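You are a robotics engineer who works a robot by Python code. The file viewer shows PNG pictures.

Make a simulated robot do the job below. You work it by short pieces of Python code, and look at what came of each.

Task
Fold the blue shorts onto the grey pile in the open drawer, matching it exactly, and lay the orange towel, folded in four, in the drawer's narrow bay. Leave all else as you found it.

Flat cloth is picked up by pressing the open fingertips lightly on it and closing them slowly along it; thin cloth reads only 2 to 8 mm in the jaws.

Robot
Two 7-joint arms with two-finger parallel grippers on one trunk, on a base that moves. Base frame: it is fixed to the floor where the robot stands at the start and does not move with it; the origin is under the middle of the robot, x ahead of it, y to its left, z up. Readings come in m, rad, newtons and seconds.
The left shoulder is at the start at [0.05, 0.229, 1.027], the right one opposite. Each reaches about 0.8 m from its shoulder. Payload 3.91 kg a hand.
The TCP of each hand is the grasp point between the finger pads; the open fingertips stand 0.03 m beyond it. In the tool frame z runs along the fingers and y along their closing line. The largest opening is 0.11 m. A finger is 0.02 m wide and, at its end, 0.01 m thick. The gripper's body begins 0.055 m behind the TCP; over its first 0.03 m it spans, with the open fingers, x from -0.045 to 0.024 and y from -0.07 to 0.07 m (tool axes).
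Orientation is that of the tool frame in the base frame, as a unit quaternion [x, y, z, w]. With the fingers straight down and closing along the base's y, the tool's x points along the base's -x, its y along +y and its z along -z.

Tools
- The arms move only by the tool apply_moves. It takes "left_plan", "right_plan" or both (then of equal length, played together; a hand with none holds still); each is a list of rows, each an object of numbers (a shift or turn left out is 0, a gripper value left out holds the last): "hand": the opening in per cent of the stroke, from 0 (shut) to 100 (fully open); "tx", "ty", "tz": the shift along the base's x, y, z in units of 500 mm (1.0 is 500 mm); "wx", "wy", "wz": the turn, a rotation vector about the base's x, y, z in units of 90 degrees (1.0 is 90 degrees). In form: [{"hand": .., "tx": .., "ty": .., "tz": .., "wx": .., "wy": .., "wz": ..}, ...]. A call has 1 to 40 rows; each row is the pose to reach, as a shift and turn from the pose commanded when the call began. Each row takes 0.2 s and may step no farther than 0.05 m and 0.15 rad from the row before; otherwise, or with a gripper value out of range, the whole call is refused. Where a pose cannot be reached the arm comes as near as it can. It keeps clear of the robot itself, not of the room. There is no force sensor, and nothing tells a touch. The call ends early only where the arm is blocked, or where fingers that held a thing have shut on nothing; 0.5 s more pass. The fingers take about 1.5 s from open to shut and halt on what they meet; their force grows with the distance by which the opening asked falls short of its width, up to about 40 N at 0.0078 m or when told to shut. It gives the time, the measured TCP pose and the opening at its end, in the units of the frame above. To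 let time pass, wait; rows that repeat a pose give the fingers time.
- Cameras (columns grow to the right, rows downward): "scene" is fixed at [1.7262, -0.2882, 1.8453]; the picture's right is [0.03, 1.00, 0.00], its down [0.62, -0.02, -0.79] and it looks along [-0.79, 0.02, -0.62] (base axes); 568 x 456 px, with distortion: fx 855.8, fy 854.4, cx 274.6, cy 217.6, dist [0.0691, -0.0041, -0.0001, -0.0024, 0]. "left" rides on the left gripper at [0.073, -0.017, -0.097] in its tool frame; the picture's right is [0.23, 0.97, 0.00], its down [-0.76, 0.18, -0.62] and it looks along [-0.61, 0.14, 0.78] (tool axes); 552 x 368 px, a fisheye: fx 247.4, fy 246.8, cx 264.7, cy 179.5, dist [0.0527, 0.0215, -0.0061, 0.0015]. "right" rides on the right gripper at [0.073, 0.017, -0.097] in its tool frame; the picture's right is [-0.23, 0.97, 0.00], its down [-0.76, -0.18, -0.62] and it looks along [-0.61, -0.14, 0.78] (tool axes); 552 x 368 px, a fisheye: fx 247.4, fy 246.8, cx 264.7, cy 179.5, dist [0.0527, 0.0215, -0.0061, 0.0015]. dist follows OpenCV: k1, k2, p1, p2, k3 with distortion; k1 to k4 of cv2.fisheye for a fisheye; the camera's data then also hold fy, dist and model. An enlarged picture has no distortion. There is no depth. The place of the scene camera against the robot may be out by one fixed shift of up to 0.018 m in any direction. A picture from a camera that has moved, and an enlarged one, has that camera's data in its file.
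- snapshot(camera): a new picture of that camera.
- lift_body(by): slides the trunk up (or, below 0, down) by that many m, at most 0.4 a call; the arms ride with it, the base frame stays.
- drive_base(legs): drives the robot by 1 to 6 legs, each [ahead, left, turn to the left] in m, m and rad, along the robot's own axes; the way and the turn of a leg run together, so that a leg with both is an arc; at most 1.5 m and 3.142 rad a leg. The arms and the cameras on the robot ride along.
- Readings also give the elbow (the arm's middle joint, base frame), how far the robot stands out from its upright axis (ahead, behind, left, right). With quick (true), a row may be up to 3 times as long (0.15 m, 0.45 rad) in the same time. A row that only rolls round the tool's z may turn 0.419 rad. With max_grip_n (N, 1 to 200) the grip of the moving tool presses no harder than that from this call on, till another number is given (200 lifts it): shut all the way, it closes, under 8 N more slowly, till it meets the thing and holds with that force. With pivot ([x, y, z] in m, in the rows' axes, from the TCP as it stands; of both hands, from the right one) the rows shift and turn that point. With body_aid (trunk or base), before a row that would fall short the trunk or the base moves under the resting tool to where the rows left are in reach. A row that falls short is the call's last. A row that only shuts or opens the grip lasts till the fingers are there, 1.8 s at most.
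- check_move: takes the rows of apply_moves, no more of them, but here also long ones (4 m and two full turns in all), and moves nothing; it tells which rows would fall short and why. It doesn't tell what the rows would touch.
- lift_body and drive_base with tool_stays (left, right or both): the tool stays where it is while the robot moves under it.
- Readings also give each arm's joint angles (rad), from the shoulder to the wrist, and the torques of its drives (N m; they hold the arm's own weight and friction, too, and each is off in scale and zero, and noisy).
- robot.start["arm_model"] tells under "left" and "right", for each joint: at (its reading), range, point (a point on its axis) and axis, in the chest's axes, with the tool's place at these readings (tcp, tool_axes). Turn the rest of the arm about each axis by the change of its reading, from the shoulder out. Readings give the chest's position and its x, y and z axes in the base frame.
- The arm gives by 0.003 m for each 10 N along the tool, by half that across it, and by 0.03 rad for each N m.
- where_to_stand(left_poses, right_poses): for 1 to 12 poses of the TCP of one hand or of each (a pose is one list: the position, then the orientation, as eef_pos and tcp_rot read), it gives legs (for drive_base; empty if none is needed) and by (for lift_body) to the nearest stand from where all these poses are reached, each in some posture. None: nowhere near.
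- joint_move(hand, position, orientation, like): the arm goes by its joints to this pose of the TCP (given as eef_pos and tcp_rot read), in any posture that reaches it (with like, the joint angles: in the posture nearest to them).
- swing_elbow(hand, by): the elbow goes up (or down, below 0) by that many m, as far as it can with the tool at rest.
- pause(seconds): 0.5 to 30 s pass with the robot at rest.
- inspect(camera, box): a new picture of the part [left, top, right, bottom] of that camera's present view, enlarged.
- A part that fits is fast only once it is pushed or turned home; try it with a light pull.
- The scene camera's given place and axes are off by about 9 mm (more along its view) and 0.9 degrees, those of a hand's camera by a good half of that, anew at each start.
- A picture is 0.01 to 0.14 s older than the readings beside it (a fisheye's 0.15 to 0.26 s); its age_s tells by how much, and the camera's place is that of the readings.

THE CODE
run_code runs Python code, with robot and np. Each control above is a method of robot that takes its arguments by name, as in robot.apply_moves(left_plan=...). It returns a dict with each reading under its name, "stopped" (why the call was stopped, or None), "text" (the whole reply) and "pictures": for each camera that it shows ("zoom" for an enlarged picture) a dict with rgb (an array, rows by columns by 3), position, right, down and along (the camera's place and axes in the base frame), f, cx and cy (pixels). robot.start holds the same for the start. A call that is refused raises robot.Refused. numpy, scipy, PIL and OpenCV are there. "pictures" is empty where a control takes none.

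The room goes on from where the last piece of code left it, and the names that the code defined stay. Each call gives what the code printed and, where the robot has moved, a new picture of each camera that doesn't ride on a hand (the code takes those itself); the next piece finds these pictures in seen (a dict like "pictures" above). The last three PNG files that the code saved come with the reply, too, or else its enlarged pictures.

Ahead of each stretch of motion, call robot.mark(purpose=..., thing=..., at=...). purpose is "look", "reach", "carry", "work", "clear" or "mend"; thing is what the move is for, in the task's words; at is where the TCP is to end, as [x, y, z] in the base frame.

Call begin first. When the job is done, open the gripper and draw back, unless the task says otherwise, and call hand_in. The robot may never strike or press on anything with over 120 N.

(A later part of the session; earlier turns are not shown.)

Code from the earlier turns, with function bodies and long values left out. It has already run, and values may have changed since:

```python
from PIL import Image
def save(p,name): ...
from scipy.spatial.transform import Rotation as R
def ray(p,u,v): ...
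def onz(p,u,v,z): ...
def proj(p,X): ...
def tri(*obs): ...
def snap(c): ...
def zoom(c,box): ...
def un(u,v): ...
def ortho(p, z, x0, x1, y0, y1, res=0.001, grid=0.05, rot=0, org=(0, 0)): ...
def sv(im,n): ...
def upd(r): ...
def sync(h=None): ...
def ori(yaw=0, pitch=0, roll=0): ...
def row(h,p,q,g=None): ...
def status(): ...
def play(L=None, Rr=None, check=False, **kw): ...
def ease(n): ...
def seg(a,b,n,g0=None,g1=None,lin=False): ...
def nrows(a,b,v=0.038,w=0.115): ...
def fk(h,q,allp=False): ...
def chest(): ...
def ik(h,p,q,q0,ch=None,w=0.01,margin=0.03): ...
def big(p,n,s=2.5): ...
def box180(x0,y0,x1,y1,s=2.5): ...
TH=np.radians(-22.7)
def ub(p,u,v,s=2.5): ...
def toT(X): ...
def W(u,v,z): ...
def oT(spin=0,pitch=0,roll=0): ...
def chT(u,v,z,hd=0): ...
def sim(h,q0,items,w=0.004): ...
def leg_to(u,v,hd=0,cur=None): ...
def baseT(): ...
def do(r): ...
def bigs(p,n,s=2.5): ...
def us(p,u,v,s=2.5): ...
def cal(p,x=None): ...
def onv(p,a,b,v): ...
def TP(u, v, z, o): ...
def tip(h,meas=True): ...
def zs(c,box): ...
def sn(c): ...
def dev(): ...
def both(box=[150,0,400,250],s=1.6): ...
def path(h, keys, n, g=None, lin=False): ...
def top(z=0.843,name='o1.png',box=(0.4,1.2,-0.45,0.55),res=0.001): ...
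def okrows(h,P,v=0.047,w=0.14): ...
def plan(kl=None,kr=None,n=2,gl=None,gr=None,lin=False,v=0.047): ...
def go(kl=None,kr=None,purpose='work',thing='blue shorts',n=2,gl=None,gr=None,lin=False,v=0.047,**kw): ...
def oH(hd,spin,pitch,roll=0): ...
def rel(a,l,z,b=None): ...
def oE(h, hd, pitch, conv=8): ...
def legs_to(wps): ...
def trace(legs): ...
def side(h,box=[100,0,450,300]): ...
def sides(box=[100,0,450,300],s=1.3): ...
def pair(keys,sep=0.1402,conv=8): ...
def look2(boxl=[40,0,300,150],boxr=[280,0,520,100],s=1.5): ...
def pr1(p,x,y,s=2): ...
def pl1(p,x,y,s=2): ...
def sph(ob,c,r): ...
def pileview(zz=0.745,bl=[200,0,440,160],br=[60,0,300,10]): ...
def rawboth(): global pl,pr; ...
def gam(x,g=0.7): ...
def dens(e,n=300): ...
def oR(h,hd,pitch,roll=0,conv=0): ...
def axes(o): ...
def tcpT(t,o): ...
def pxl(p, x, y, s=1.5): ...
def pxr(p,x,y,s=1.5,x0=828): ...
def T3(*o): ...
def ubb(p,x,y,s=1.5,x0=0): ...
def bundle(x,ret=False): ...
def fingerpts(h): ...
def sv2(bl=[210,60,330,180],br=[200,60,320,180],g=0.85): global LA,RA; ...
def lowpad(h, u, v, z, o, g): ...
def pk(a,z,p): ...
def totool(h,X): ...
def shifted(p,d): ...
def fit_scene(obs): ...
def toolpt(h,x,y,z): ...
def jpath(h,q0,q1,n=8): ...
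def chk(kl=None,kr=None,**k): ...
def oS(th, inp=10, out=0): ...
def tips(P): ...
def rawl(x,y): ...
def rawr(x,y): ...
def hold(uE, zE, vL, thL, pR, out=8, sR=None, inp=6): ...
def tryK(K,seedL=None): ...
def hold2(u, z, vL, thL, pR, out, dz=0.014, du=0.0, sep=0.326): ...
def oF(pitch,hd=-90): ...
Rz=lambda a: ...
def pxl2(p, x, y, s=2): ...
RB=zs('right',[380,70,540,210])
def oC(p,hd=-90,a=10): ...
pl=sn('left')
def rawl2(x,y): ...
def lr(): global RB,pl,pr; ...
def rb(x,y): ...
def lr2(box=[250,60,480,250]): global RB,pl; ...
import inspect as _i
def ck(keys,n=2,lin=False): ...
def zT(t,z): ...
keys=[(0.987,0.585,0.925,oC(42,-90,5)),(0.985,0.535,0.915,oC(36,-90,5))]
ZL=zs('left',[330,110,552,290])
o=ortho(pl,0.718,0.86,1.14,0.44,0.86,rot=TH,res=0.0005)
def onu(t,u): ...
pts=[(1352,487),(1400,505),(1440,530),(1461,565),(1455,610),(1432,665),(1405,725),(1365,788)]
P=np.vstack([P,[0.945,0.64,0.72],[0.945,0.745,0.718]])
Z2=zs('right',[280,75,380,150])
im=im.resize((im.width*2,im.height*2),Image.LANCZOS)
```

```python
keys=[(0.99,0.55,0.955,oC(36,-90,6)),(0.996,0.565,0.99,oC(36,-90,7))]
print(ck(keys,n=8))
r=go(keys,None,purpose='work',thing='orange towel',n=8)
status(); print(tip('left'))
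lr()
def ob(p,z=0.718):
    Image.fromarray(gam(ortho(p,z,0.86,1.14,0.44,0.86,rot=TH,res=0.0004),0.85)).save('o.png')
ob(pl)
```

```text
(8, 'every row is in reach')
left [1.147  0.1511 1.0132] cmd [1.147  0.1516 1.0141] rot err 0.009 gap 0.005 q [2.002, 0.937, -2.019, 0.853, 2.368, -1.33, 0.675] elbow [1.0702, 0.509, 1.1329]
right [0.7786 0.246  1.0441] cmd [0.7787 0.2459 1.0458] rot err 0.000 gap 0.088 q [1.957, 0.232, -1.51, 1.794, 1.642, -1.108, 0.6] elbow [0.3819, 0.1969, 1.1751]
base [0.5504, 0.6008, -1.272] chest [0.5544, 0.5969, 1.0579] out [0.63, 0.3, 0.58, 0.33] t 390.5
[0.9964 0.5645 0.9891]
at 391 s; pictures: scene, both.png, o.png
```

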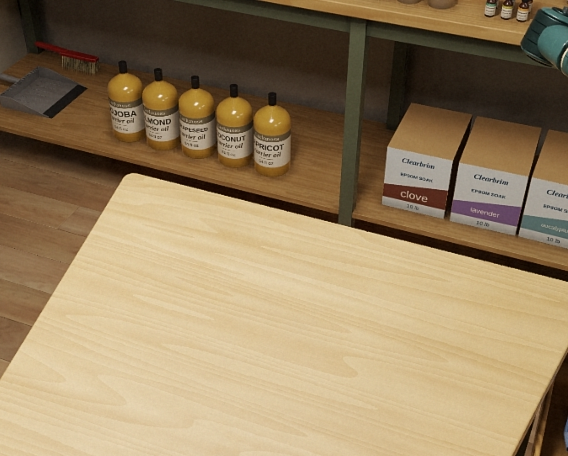

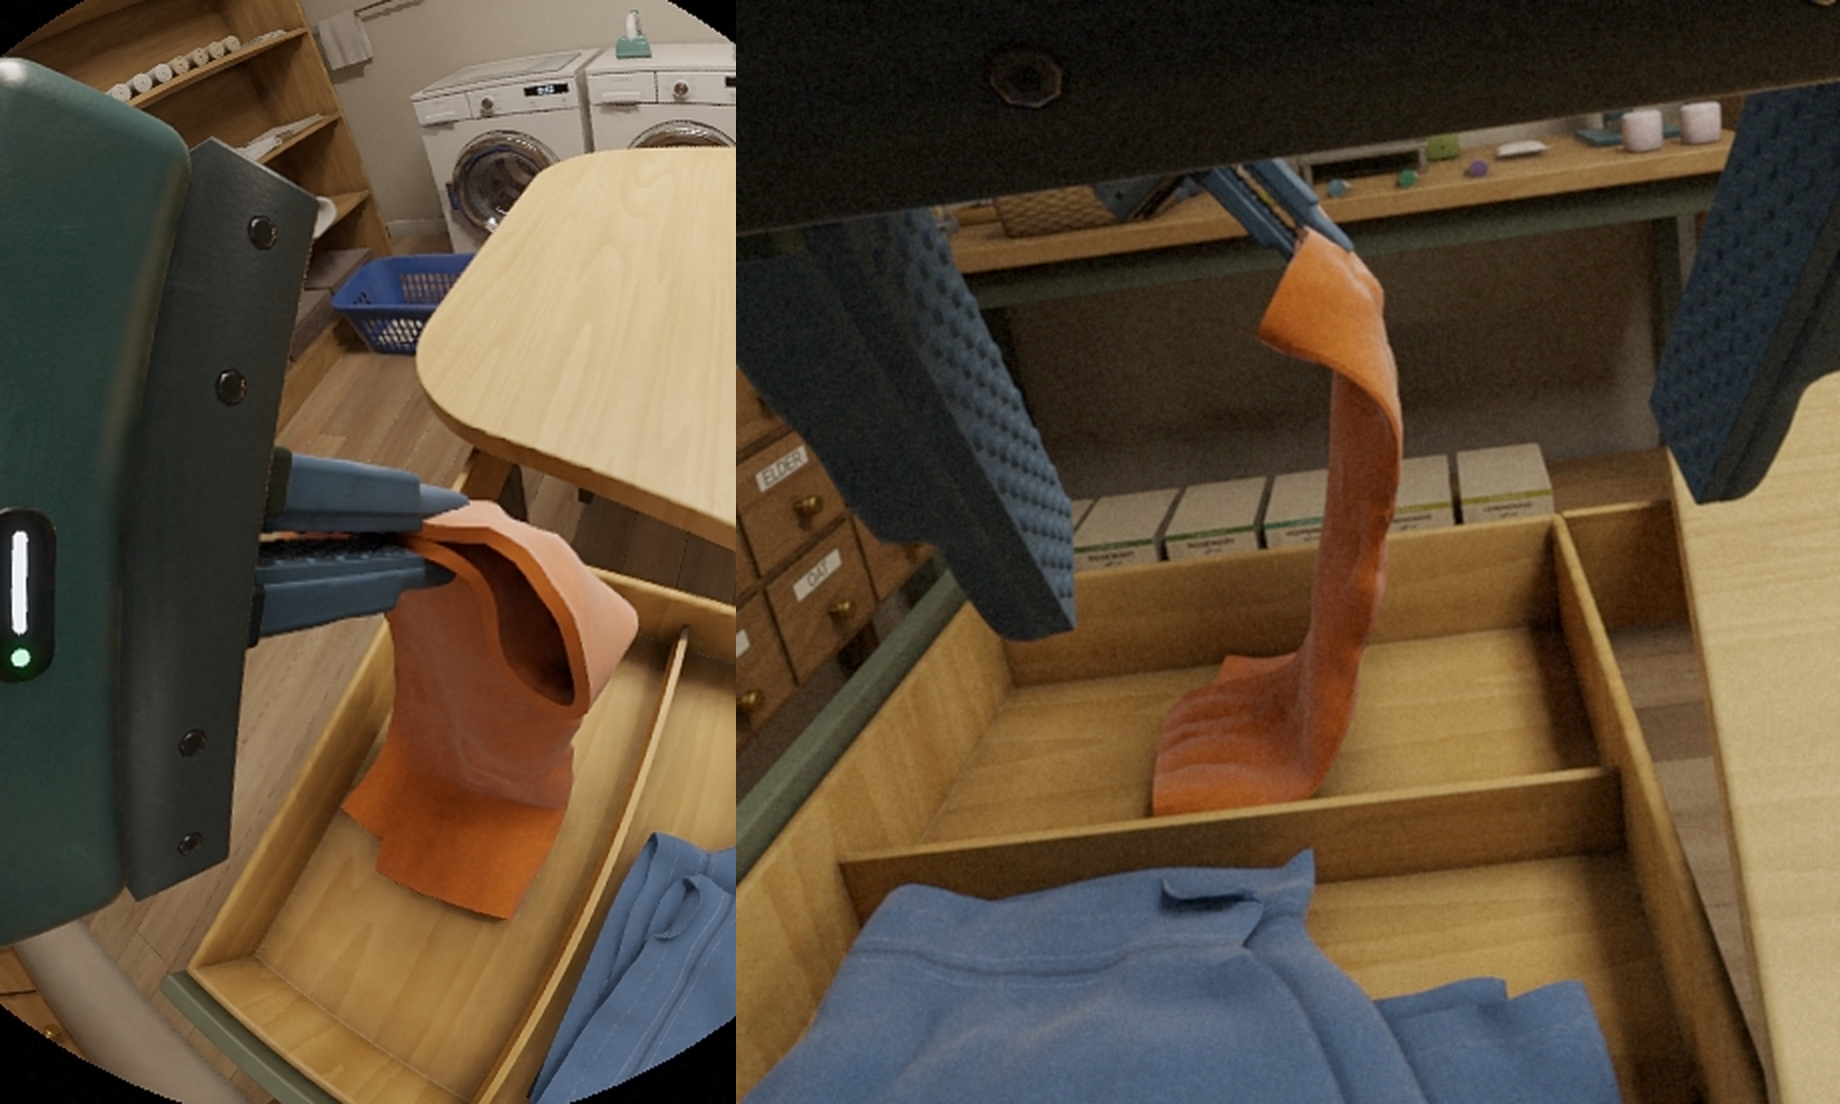

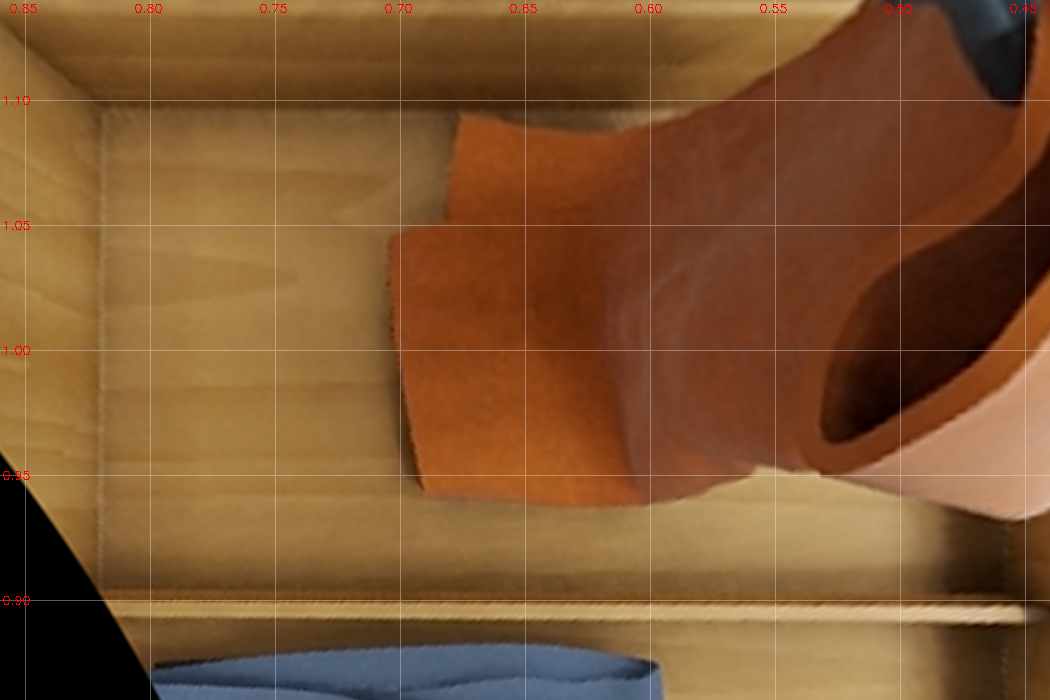

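```python
ZL=zs('left',[310,80,470,210])
a=Image.fromarray(np.rot90(gam(ZL['rgb'],0.75),-1)).resize((1104,1104),Image.LANCZOS)
Z2=zs('right',[240,85,330,200])
b=Image.fromarray(gam(Z2['rgb'],0.75)[::-1,::-1]).resize((1104,1104),Image.LANCZOS)
im=Image.new('RGB',(2208,1104)); im.paste(a,(0,0)); im.paste(b,(1104,0)); im.save('z2.png')
```

```text
at 391 s; pictures: none, as the robot has not moved
```

View z2.png

```text
The path z2.png is not an absolute path, it should start with `/`. Maybe you meant /z2.png?
```

```python
import os; print(os.getcwd()); im.resize((1840,920),Image.LANCZOS).save('z3.png')
```

```text
/workdir/runs/start0
at 391 s; pictures: z3.png
```

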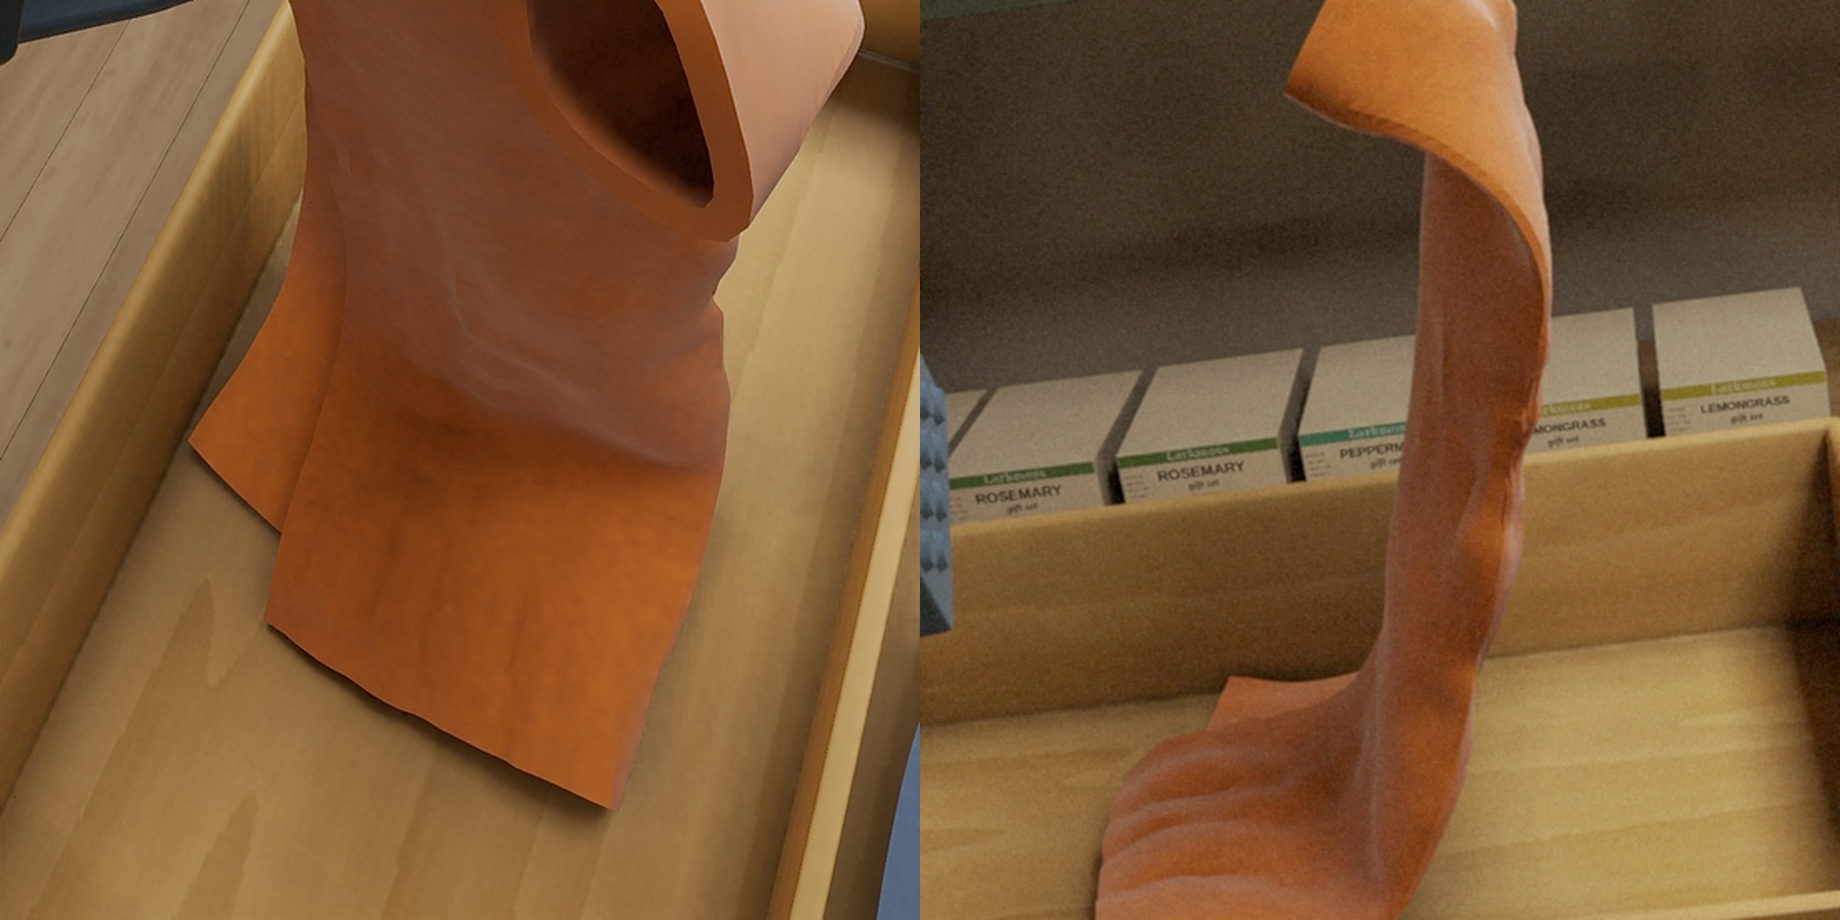

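```python
def oD(p,hd=-90,a=10): return oF(p,hd)*R.from_euler('z',180,degrees=True)*R.from_euler('y',a,degrees=True)
def axT(o): 
    M=o.as_matrix(); return [toT(M[:,i]).round(2) for i in range(3)]
print(axT(oC(36,-90,7)),axT(oD(36,-90,10)))
def oS(s,d):
    # tool pointing along d (table frame), spun by s deg about the vertical from the present grip's upright pose
    base=R.from_euler('z',s,degrees=True)*oC(0,-90,0)
    dd=W(*d); dd=dd/np.linalg.norm(dd); z=base.apply([0,0,1]); ax=np.cross(z,dd); sn_=np.linalg.norm(ax)
    return (R.from_rotvec(ax/sn_*np.arcsin(min(sn_,1))) if sn_>1e-9 else R.identity())*base
q0=np.array([2.002, 0.937, -2.019, 0.853, 2.368, -1.33, 0.675])
cp,cR=chest()
for dz in (0.0,0.12):
  ch=(cp+[0,0,dz],cR)
  for sg in (1,):
    print('dz',dz)
    keys=[(0.99,0.64,1.12,oC(28,-90,5)),(0.98,0.69,1.17,oS(30*sg,(0.15,-0.25,-1))),(0.97,0.73,1.17,oS(70*sg,(0.2,-0.2,-1))),(0.97,0.77,1.17,oS(110*sg,(0.2,-0.2,-1))),(0.98,0.82,1.17,oS(150*sg,(0.2,-0.3,-1))),(0.99,0.88,1.17,oD(35,-90,10)),(0.99,0.945,1.15,oD(45,-88,10)),(0.99,0.945,1.09,oD(48,-88,10))]
    q=q0
    for (u,vv,z,o) in keys:
        p,_=TP(u,vv,z,o)
        for _ in range(2): q,e1,e2=ik('left',p,o,q,ch,w=0.002,margin=0.01)
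        print((u,vv,z),q,e1,e2)
o=oD(38,-90,10); p,_=TP(1.0,0.66,0.735,o)
for nm,x in dict(cam=[0.073,-0.017,-0.097],cam_out=[0.10,-0.04,-0.085],cam_out2=[0.10,0.01,-0.085],b1=[0.024,0.07,-0.055],b2=[0.024,-0.07,-0.055],b3=[-0.045,0.07,-0.055],b4=[-0.045,-0.07,-0.055]).items(): print(nm,toT(p+o.apply(x)).round(3))
```

```text
[array([-0.99,  0.07,  0.1 ]), array([-0.  ,  0.81, -0.59]), array([-0.12, -0.58, -0.8 ])] [array([0.98, 0.1 , 0.14]), array([ 0.  , -0.81,  0.59]), array([ 0.17, -0.58, -0.8 ])]
dz 0.0
(0.99, 0.64, 1.12) [ 2.281  0.84  -2.081  0.618  2.259 -1.74   0.693] 0.0 0.0
(0.98, 0.69, 1.17) [ 2.542  0.826 -2.248  0.815  2.029 -1.787  1.295] 0.0 0.0
(0.97, 0.73, 1.17) [ 2.702  0.919 -2.349  1.005  1.971 -1.79   2.029] 0.0 0.0
(0.97, 0.77, 1.17) [ 2.818  0.984 -2.432  1.049  1.953 -1.817  2.684] 0.0 0.0
(0.98, 0.82, 1.17) [ 2.778  0.933 -2.556  0.679  2.106 -1.894  2.992] 0.023 0.122
(0.99, 0.88, 1.17) [ 2.553  0.944 -2.556  0.045  2.367 -1.997  2.992] 0.0459 0.249
(0.99, 0.945, 1.15) [ 2.691  1.104 -2.556  0.045  2.359 -1.997  2.992] 0.0429 0.194
(0.99, 0.945, 1.09) [ 2.551  1.202 -2.556  0.045  2.515 -1.997  2.992] 0.0512 0.162
dz 0.12
(0.99, 0.64, 1.12) [ 2.169  1.079 -2.086  1.017  2.2   -1.455  0.753] 0.0 0.0
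(0.98, 0.69, 1.17) [ 2.45   1.111 -2.186  1.25   1.873 -1.587  1.472] 0.0 0.0
(0.97, 0.73, 1.17) [ 2.571  1.221 -2.223  1.394  1.764 -1.654  2.2  ] 0.0 0.0
(0.97, 0.77, 1.17) [ 2.656  1.324 -2.229  1.43   1.704 -1.731  2.848] 0.0 0.0
(0.98, 0.82, 1.17) [ 2.815  1.244 -2.556  1.03   1.976 -1.726  2.992] 0.0353 0.232
(0.99, 0.88, 1.17) [ 2.261  1.073 -2.556  0.045  2.592 -1.997  2.992] 0.0626 0.251
(0.99, 0.945, 1.15) [ 2.35   1.252 -2.556  0.045  2.636 -1.997  2.992] 0.0541 0.187
(0.99, 0.945, 1.09) [ 2.012  1.33  -2.387  0.045  2.817 -1.98   2.944] 0.0535 0.231
cam [1.05  0.758 0.833]
cam_out [1.078 0.772 0.813]
cam_out2 [1.078 0.732 0.844]
b1 [1.009 0.659 0.847]
b2 [1.009 0.769 0.761]
b3 [0.941 0.652 0.838]
b4 [0.941 0.762 0.752]
at 391 s; pictures: none, as the robot has not moved
```

```python
for dz in (0.0,0.10):
    ch=(cp+[0,0,dz],cR); sg=-1
    print('dz',dz)
    keys=[(0.99,0.64,1.12,oC(28,-90,5)),(0.98,0.69,1.17,oS(30*sg,(0.15,-0.25,-1))),(0.97,0.73,1.17,oS(70*sg,(0.2,-0.2,-1))),(0.97,0.77,1.17,oS(110*sg,(0.2,-0.2,-1))),(0.98,0.82,1.17,oS(150*sg,(0.2,-0.3,-1))),(0.99,0.88,1.17,oD(35,-90,10)),(0.99,0.945,1.16,oD(46,-86,12)),(0.99,0.945,1.09,oD(48,-86,12)),(0.99,0.82,1.05,oD(50)),(0.99,0.7,0.955,oD(48)),(0.995,0.535,0.915,oD(36)),(1.0,0.52,0.885,oD(30)),(1.0,0.58,0.84,oD(38)),(1.0,0.66,0.735,oD(38))]
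    q=q0
    for (u,vv,z,o) in keys:
        p,_=TP(u,vv,z,o)
        for _ in range(2): q,e1,e2=ik('left',p,o,q,ch,w=0.002,margin=0.01)
        print((u,vv,z),q,e1,e2)
K1=[(0.993,0.61,1.06,oC(32,-90,6)),(0.99,0.66,1.14,oC(24,-95,2)),(0.98,0.70,1.17,oS(-35,(0.15,-0.25,-1))),(0.975,0.74,1.17,oS(-72,(0.2,-0.2,-1))),(0.975,0.78,1.17,oS(-110,(0.22,-0.22,-1))),(0.98,0.82,1.17,oS(-148,(0.25,-0.35,-1))),(0.987,0.87,1.17,oD(36,-84,12)),(0.988,0.92,1.165,oD(47,-84,12))]
print(ck(K1,n=30))
```

```text
dz 0.0
(0.99, 0.64, 1.12) [ 2.281  0.84  -2.081  0.618  2.259 -1.74   0.693] 0.0 0.0
(0.98, 0.69, 1.17) [ 2.509  0.843 -2.16   0.815  1.968 -1.813  0.26 ] 0.0 0.0
(0.97, 0.73, 1.17) [ 2.613  0.963 -2.149  1.006  1.851 -1.857 -0.389] 0.0 0.0
(0.97, 0.77, 1.17) [ 2.673  1.051 -2.13   1.05   1.786 -1.916 -1.124] 0.0 0.0
(0.98, 0.82, 1.17) [ 2.746  1.167 -2.097  1.027  1.736 -1.95  -1.917] 0.0 0.0
(0.99, 0.88, 1.17) [ 2.863  1.353 -2.002  0.945  1.757 -1.948 -2.509] 0.0 0.0
(0.99, 0.945, 1.16) [ 2.957  1.535 -1.813  0.976  1.608 -1.996 -2.51 ] 0.0 0.0
(0.99, 0.945, 1.09) [ 2.95   1.758 -1.815  1.177  1.588 -1.943 -2.511] 0.0 0.0
(0.99, 0.82, 1.05) [ 2.878  1.776 -2.129  1.391  1.825 -1.593 -2.391] 0.0 0.0
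(0.99, 0.7, 0.955) [ 2.664  1.638 -2.467  1.548  1.958 -1.034 -2.334] 0.0 0.0
(0.995, 0.535, 0.915) [ 2.12   0.985 -2.35   1.281  2.172 -0.754 -2.178] 0.0 0.0
(1.0, 0.52, 0.885) [ 2.03   0.867 -2.356  1.164  2.186 -0.789 -2.177] 0.0 0.0
(1.0, 0.58, 0.84) [ 1.993  1.133 -2.347  1.355  2.177 -0.604 -2.31 ] 0.0 0.0
(1.0, 0.66, 0.735) [ 1.698  1.285 -2.264  1.344  2.365 -0.462 -2.681] 0.0 0.0
dz 0.1
(0.99, 0.64, 1.12) [ 2.197  1.052 -2.082  0.976  2.206 -1.499  0.755] 0.0 0.0
(0.98, 0.69, 1.17) [ 2.435  1.087 -2.121  1.199  1.862 -1.643  0.414] 0.0 0.0
(0.97, 0.73, 1.17) [ 2.518  1.202 -2.11   1.347  1.745 -1.719 -0.254] 0.0 0.0
(0.97, 0.77, 1.17) [ 2.576  1.301 -2.09   1.383  1.687 -1.793 -1.001] 0.0 0.0
(0.98, 0.82, 1.17) [ 2.647  1.438 -2.043  1.359  1.641 -1.841 -1.819] 0.0 0.0
(0.99, 0.88, 1.17) [ 2.75   1.644 -1.931  1.258  1.681 -1.852 -2.473] 0.0 0.0
(0.99, 0.945, 1.16) [ 2.81   1.817 -1.755  1.238  1.6   -1.898 -2.532] 0.0 0.0
(0.99, 0.945, 1.09) [ 2.805  1.992 -1.816  1.327  1.59  -1.808 -2.604] 0.0 0.0
(0.99, 0.82, 1.05) [ 2.889  1.998 -2.221  1.482  1.71  -1.514 -2.498] 0.0 0.0
(0.99, 0.7, 0.955) [ 2.423  1.632 -2.556  1.539  2.115 -0.747 -2.543] 0.0 0.0
(0.995, 0.535, 0.915) [ 1.933  0.948 -2.425  1.26   2.304 -0.521 -2.311] 0.0 0.0
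(1.0, 0.52, 0.885) [ 1.842  0.818 -2.429  1.12   2.32  -0.571 -2.293] 0.0 0.0
(1.0, 0.58, 0.84) [ 1.685  1.065 -2.283  1.242  2.391 -0.417 -2.553] 0.0 0.0
(1.0, 0.66, 0.735) [ 1.113  1.152 -1.813  1.099  2.569 -0.408 -2.992] 0.0 0.0
Traceback (most recent call last):
  File "code192", line 11, in <module>
    print(ck(K1,n=30))
          ~~^^^^^^^^^
  File "code180", line 2, in ck
    PL,_=plan(keys,None,n=n,lin=lin)
         ~~~~^^^^^^^^^^^^^^^^^^^^^^^
  File "code40", line 13, in plan
    if n>40: raise Exception('too long')
             ^^^^^^^^^^^^^^^^^^^^^^^^^^^
Exception: too long
at 391 s; pictures: none, as the robot has not moved
```

```python
K1=[(0.993,0.615,1.05,oC(33,-90,6)),(0.99,0.66,1.115,oC(27,-90,3)),(0.985,0.69,1.17,oS(-12,(0.08,-0.33,-1)))]
print(ck(K1,n=10))
r=go(K1,None,purpose='mend',thing='orange towel',n=10)
status(); print(tip('left'))
lr()
```

```text
(10, 'every row is in reach')
left [1.1771 0.2658 1.1979] cmd [1.1765 0.266  1.1984] rot err 0.008 gap 0.005 q [2.466, 0.827, -2.15, 0.688, 2.053, -1.833, 0.518] elbow [1.0381, 0.5369, 1.225]
right [0.7786 0.246  1.044 ] cmd [0.7787 0.2459 1.0458] rot err 0.000 gap 0.088 q [1.957, 0.232, -1.51, 1.796, 1.642, -1.108, 0.6] elbow [0.3819, 0.1969, 1.1751]
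base [0.5504, 0.6008, -1.272] chest [0.5544, 0.5968, 1.0581] out [0.53, 0.3, 0.58, 0.33] t 393.1
[0.9856 0.6902 1.1695]
at 395 s; pictures: scene, both.png
```

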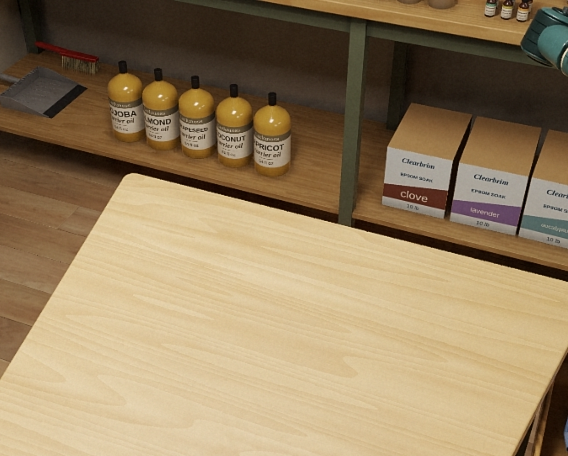

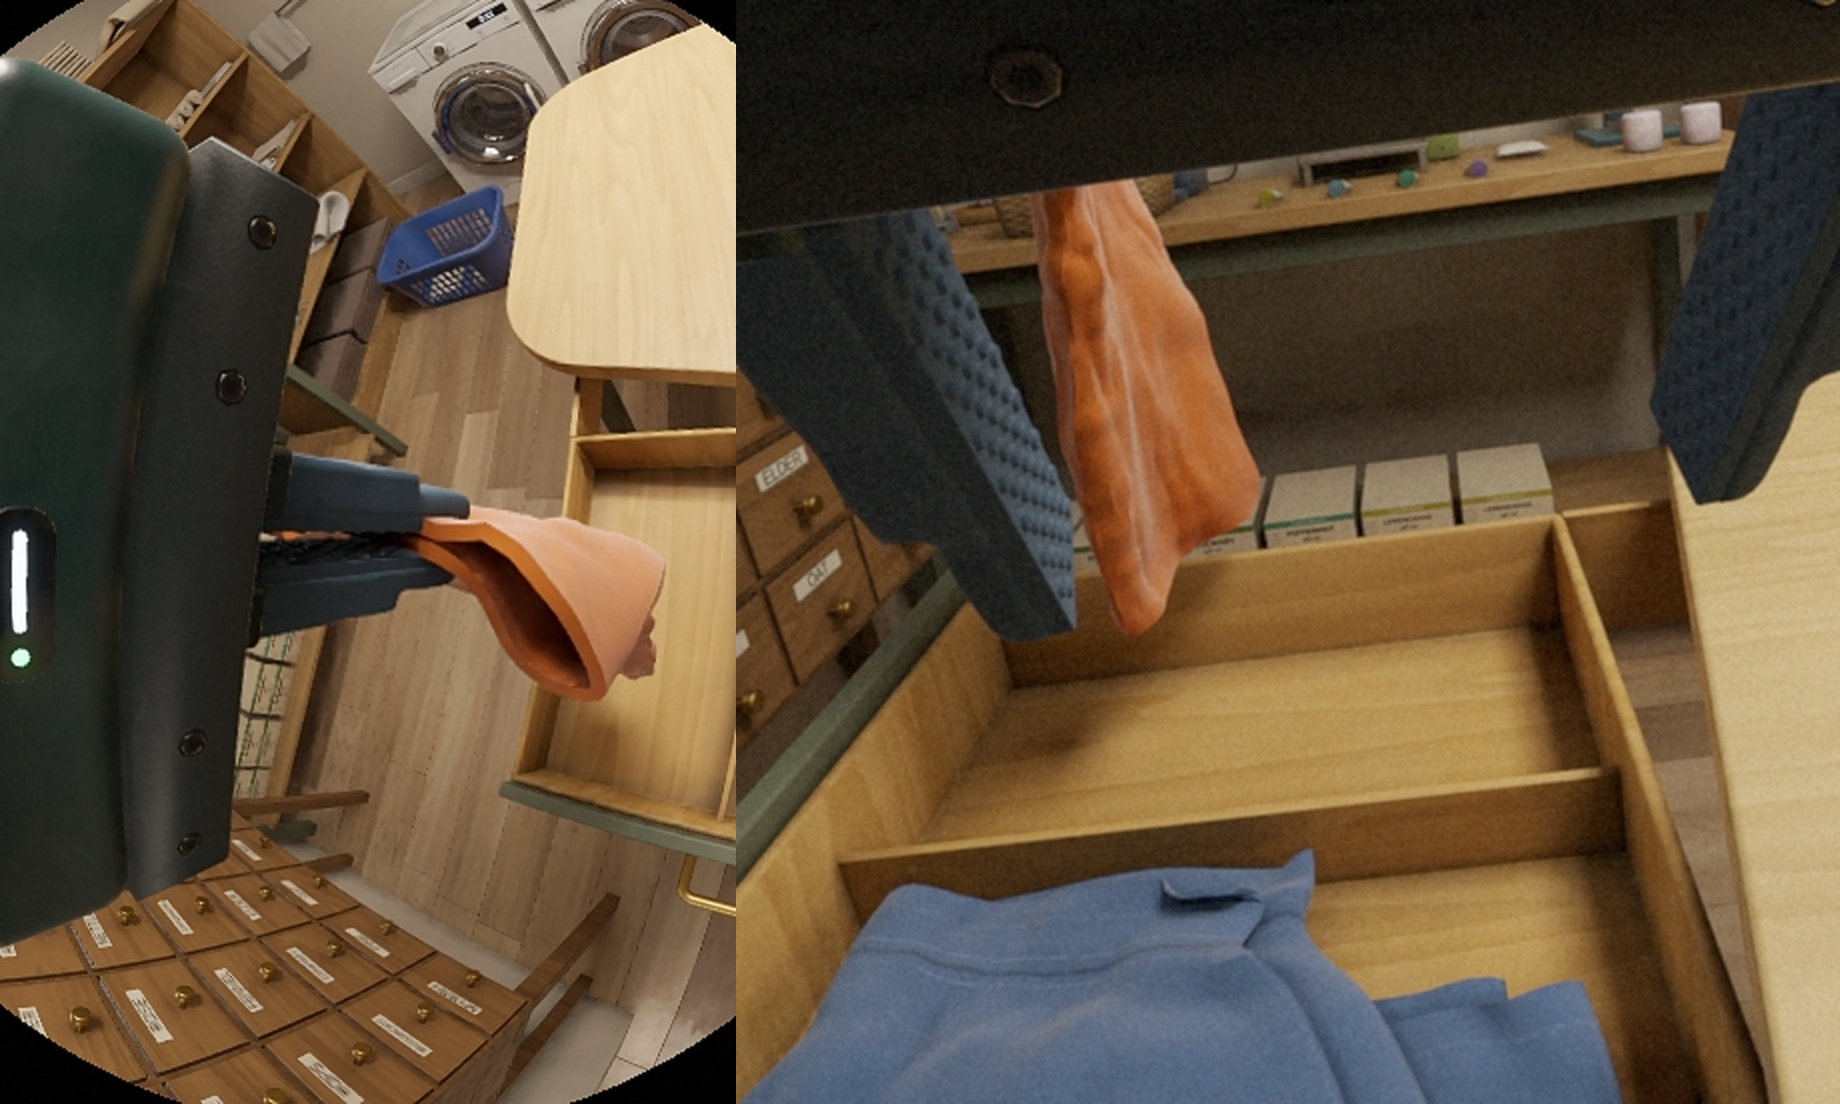

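```python
K2=[(0.978,0.71,1.17,oS(-55,(0.18,-0.22,-1))),(0.975,0.73,1.17,oS(-100,(0.2,-0.2,-1)))]
print(ck(K2,n=14))
r=go(K2,None,purpose='carry',thing='orange towel',n=14)
status(); print(tip('left'))
lr2([240,90,400,250])
```

```text
(15, 'every row is in reach')
left [1.1787 0.3048 1.1984] cmd [1.1781 0.3047 1.1989] rot err 0.004 gap 0.0049 q [2.585, 0.958, -2.114, 0.972, 1.829, -1.862, -0.93] elbow [1.053, 0.5801, 1.2151]
right [0.7786 0.246  1.0441] cmd [0.7787 0.2459 1.0458] rot err 0.000 gap 0.088 q [1.958, 0.232, -1.508, 1.792, 1.644, -1.11, 0.599] elbow [0.382, 0.1972, 1.1739]
base [0.5504, 0.6007, -1.272] chest [0.5545, 0.5967, 1.0569] out [0.5, 0.3, 0.58, 0.33] t 400.3
[0.9756 0.7302 1.1696]
at 401 s; pictures: scene, both.png
```

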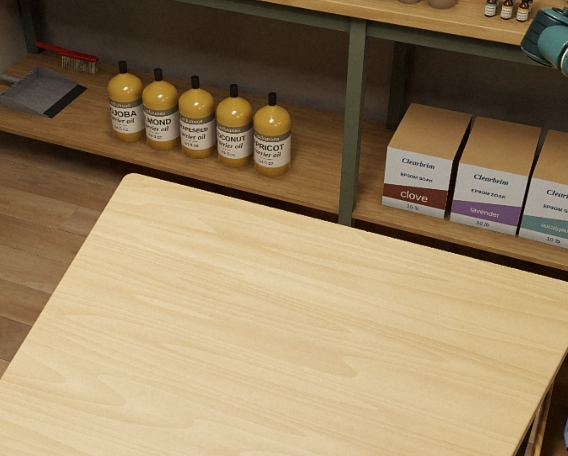

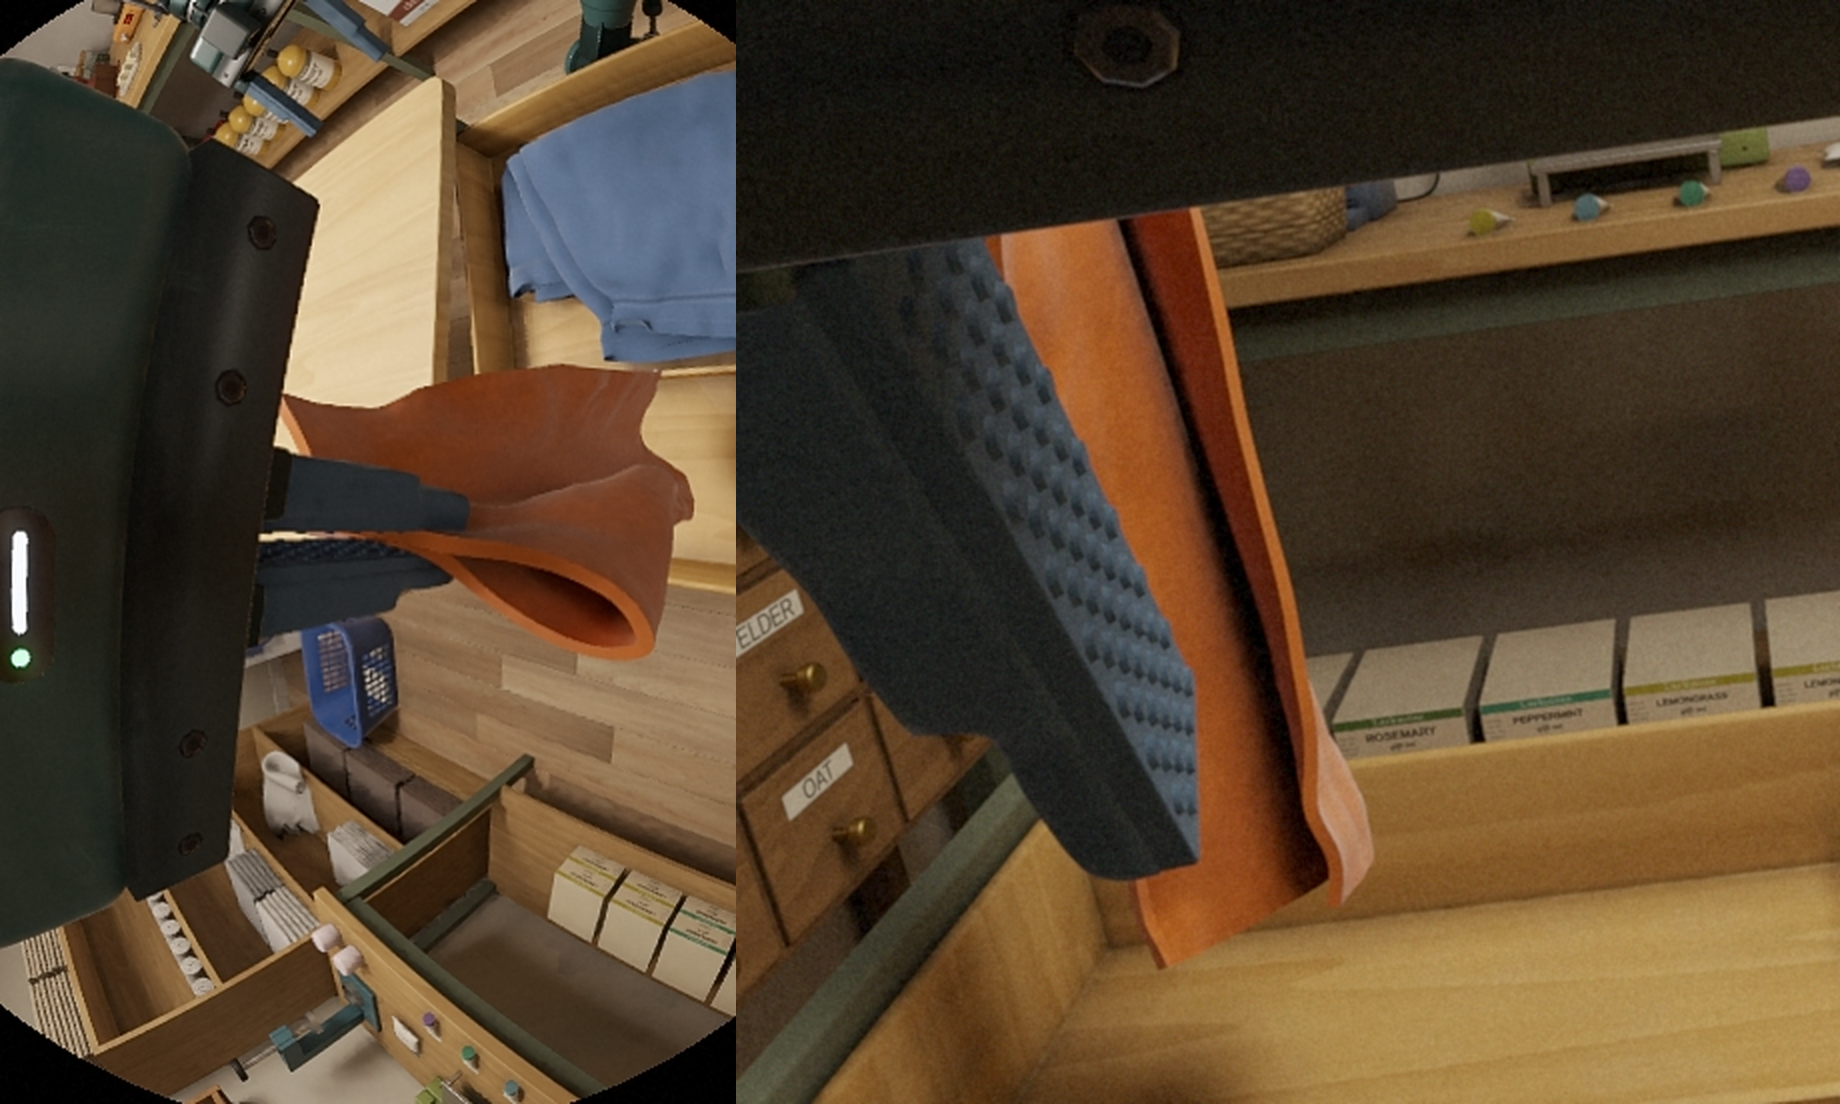

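```python
K3=[(0.978,0.78,1.175,oS(-135,(0.22,-0.28,-1))),(0.982,0.84,1.175,oS(-168,(0.28,-0.5,-1))),(0.985,0.90,1.17,oD(42,-84,12)),(0.985,0.948,1.145,oD(48,-85,12)),(0.988,0.945,1.09,oD(49,-86,12))]
print(ck(K3,n=22))
r=go(K3,None,purpose='carry',thing='orange towel',n=22)
status(); print(tip('left'))
lr2([300,60,480,250])
```

```text
(26, 'every row is in reach')
left [1.2773 0.5133 1.1095] cmd [1.2773 0.5135 1.1093] rot err 0.005 gap 0.0049 q [2.539, 1.761, -1.524, 1.183, 1.716, -1.861, -2.506] elbow [1.0762, 0.7272, 1.0259]
right [0.7786 0.246  1.0441] cmd [0.7787 0.2459 1.0458] rot err 0.000 gap 0.088 q [1.958, 0.232, -1.51, 1.794, 1.642, -1.108, 0.6] elbow [0.382, 0.1972, 1.1739]
base [0.5504, 0.6007, -1.272] chest [0.5544, 0.5969, 1.0575] out [0.46, 0.3, 0.8, 0.33] t 409.4
[0.988  0.9448 1.0903]
at 411 s; pictures: scene, both.png
```

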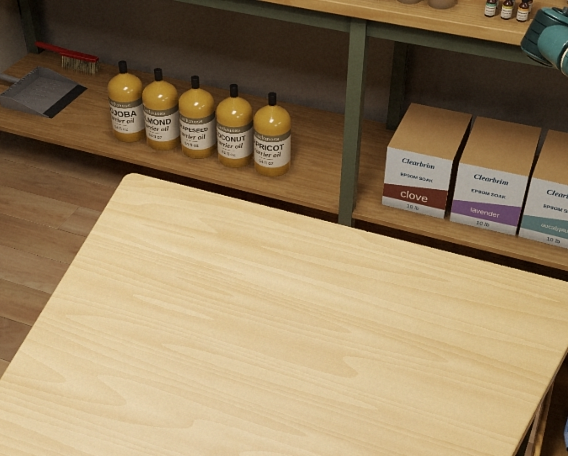

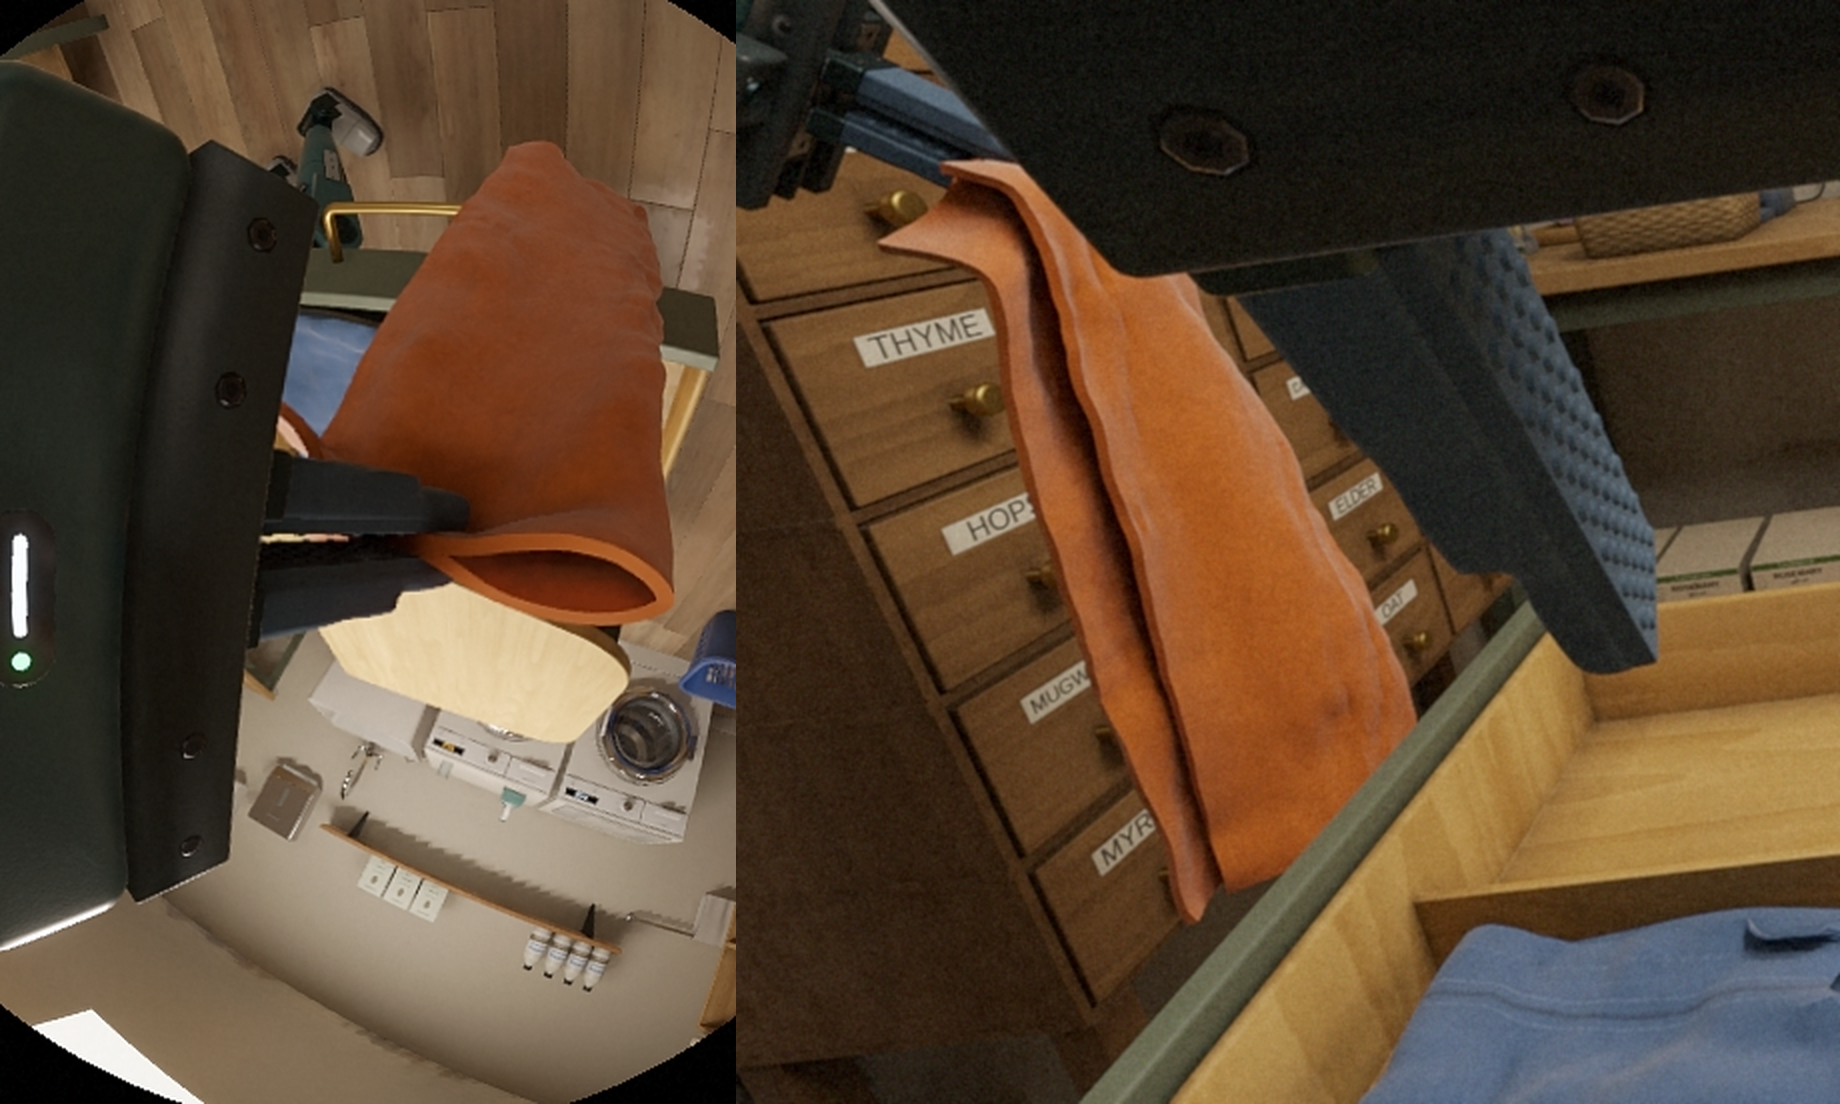

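```python
keys=[(0.992,0.885,1.08,oD(50,-88,10)),(0.995,0.82,1.05,oD(50,-90,10)),(0.995,0.76,1.0,oD(50,-90,10)),(0.995,0.70,0.955,oD(48,-90,10)),(0.995,0.645,0.935,oD(46,-90,10))]
print(ck(keys,n=16))
r=go(keys,None,purpose='carry',thing='orange towel',n=16)
status(); print(tip('left'))
def lr3(box=[190,50,420,240]):
    global pl,RB
    pl=sn('left'); RB=zs('right',box)
    im=Image.new('RGB',(736+1104,1104)); im.paste(Image.fromarray(np.rot90(gam(pl['rgb'],0.85),1)).resize((736,1104),Image.LANCZOS),(0,0)); im.paste(Image.fromarray(gam(RB['rgb'],0.85)[::-1,::-1]).resize((1104,1104),Image.LANCZOS),(736,0)); im.save('both.png')
def rawl3(x,y): return (pl,551-((y+0.5)/2-0.5),(x+0.5)/2-0.5)
lr3()
Image.fromarray(gam(ortho(pl,0.81,0.86,1.14,0.55,0.95,rot=TH,res=0.0004),0.85)).save('o.png')
```

```text
(16, 'every row is in reach')
left [1.1702 0.233  0.9552] cmd [1.1702 0.2327 0.9555] rot err 0.007 gap 0.0049 q [2.091, 1.454, -2.068, 1.503, 2.032, -0.857, -2.299] elbow [1.095, 0.6549, 1.0758]
right [0.7786 0.2461 1.0442] cmd [0.7787 0.2459 1.0458] rot err 0.000 gap 0.088 q [1.958, 0.232, -1.51, 1.794, 1.642, -1.108, 0.6] elbow [0.382, 0.1972, 1.1739]
base [0.5504, 0.6007, -1.272] chest [0.5544, 0.597, 1.0575] out [0.56, 0.3, 0.62, 0.33] t 414.5
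[0.9949 0.6452 0.9348]
at 415 s; pictures: scene, both.png, o.png
```

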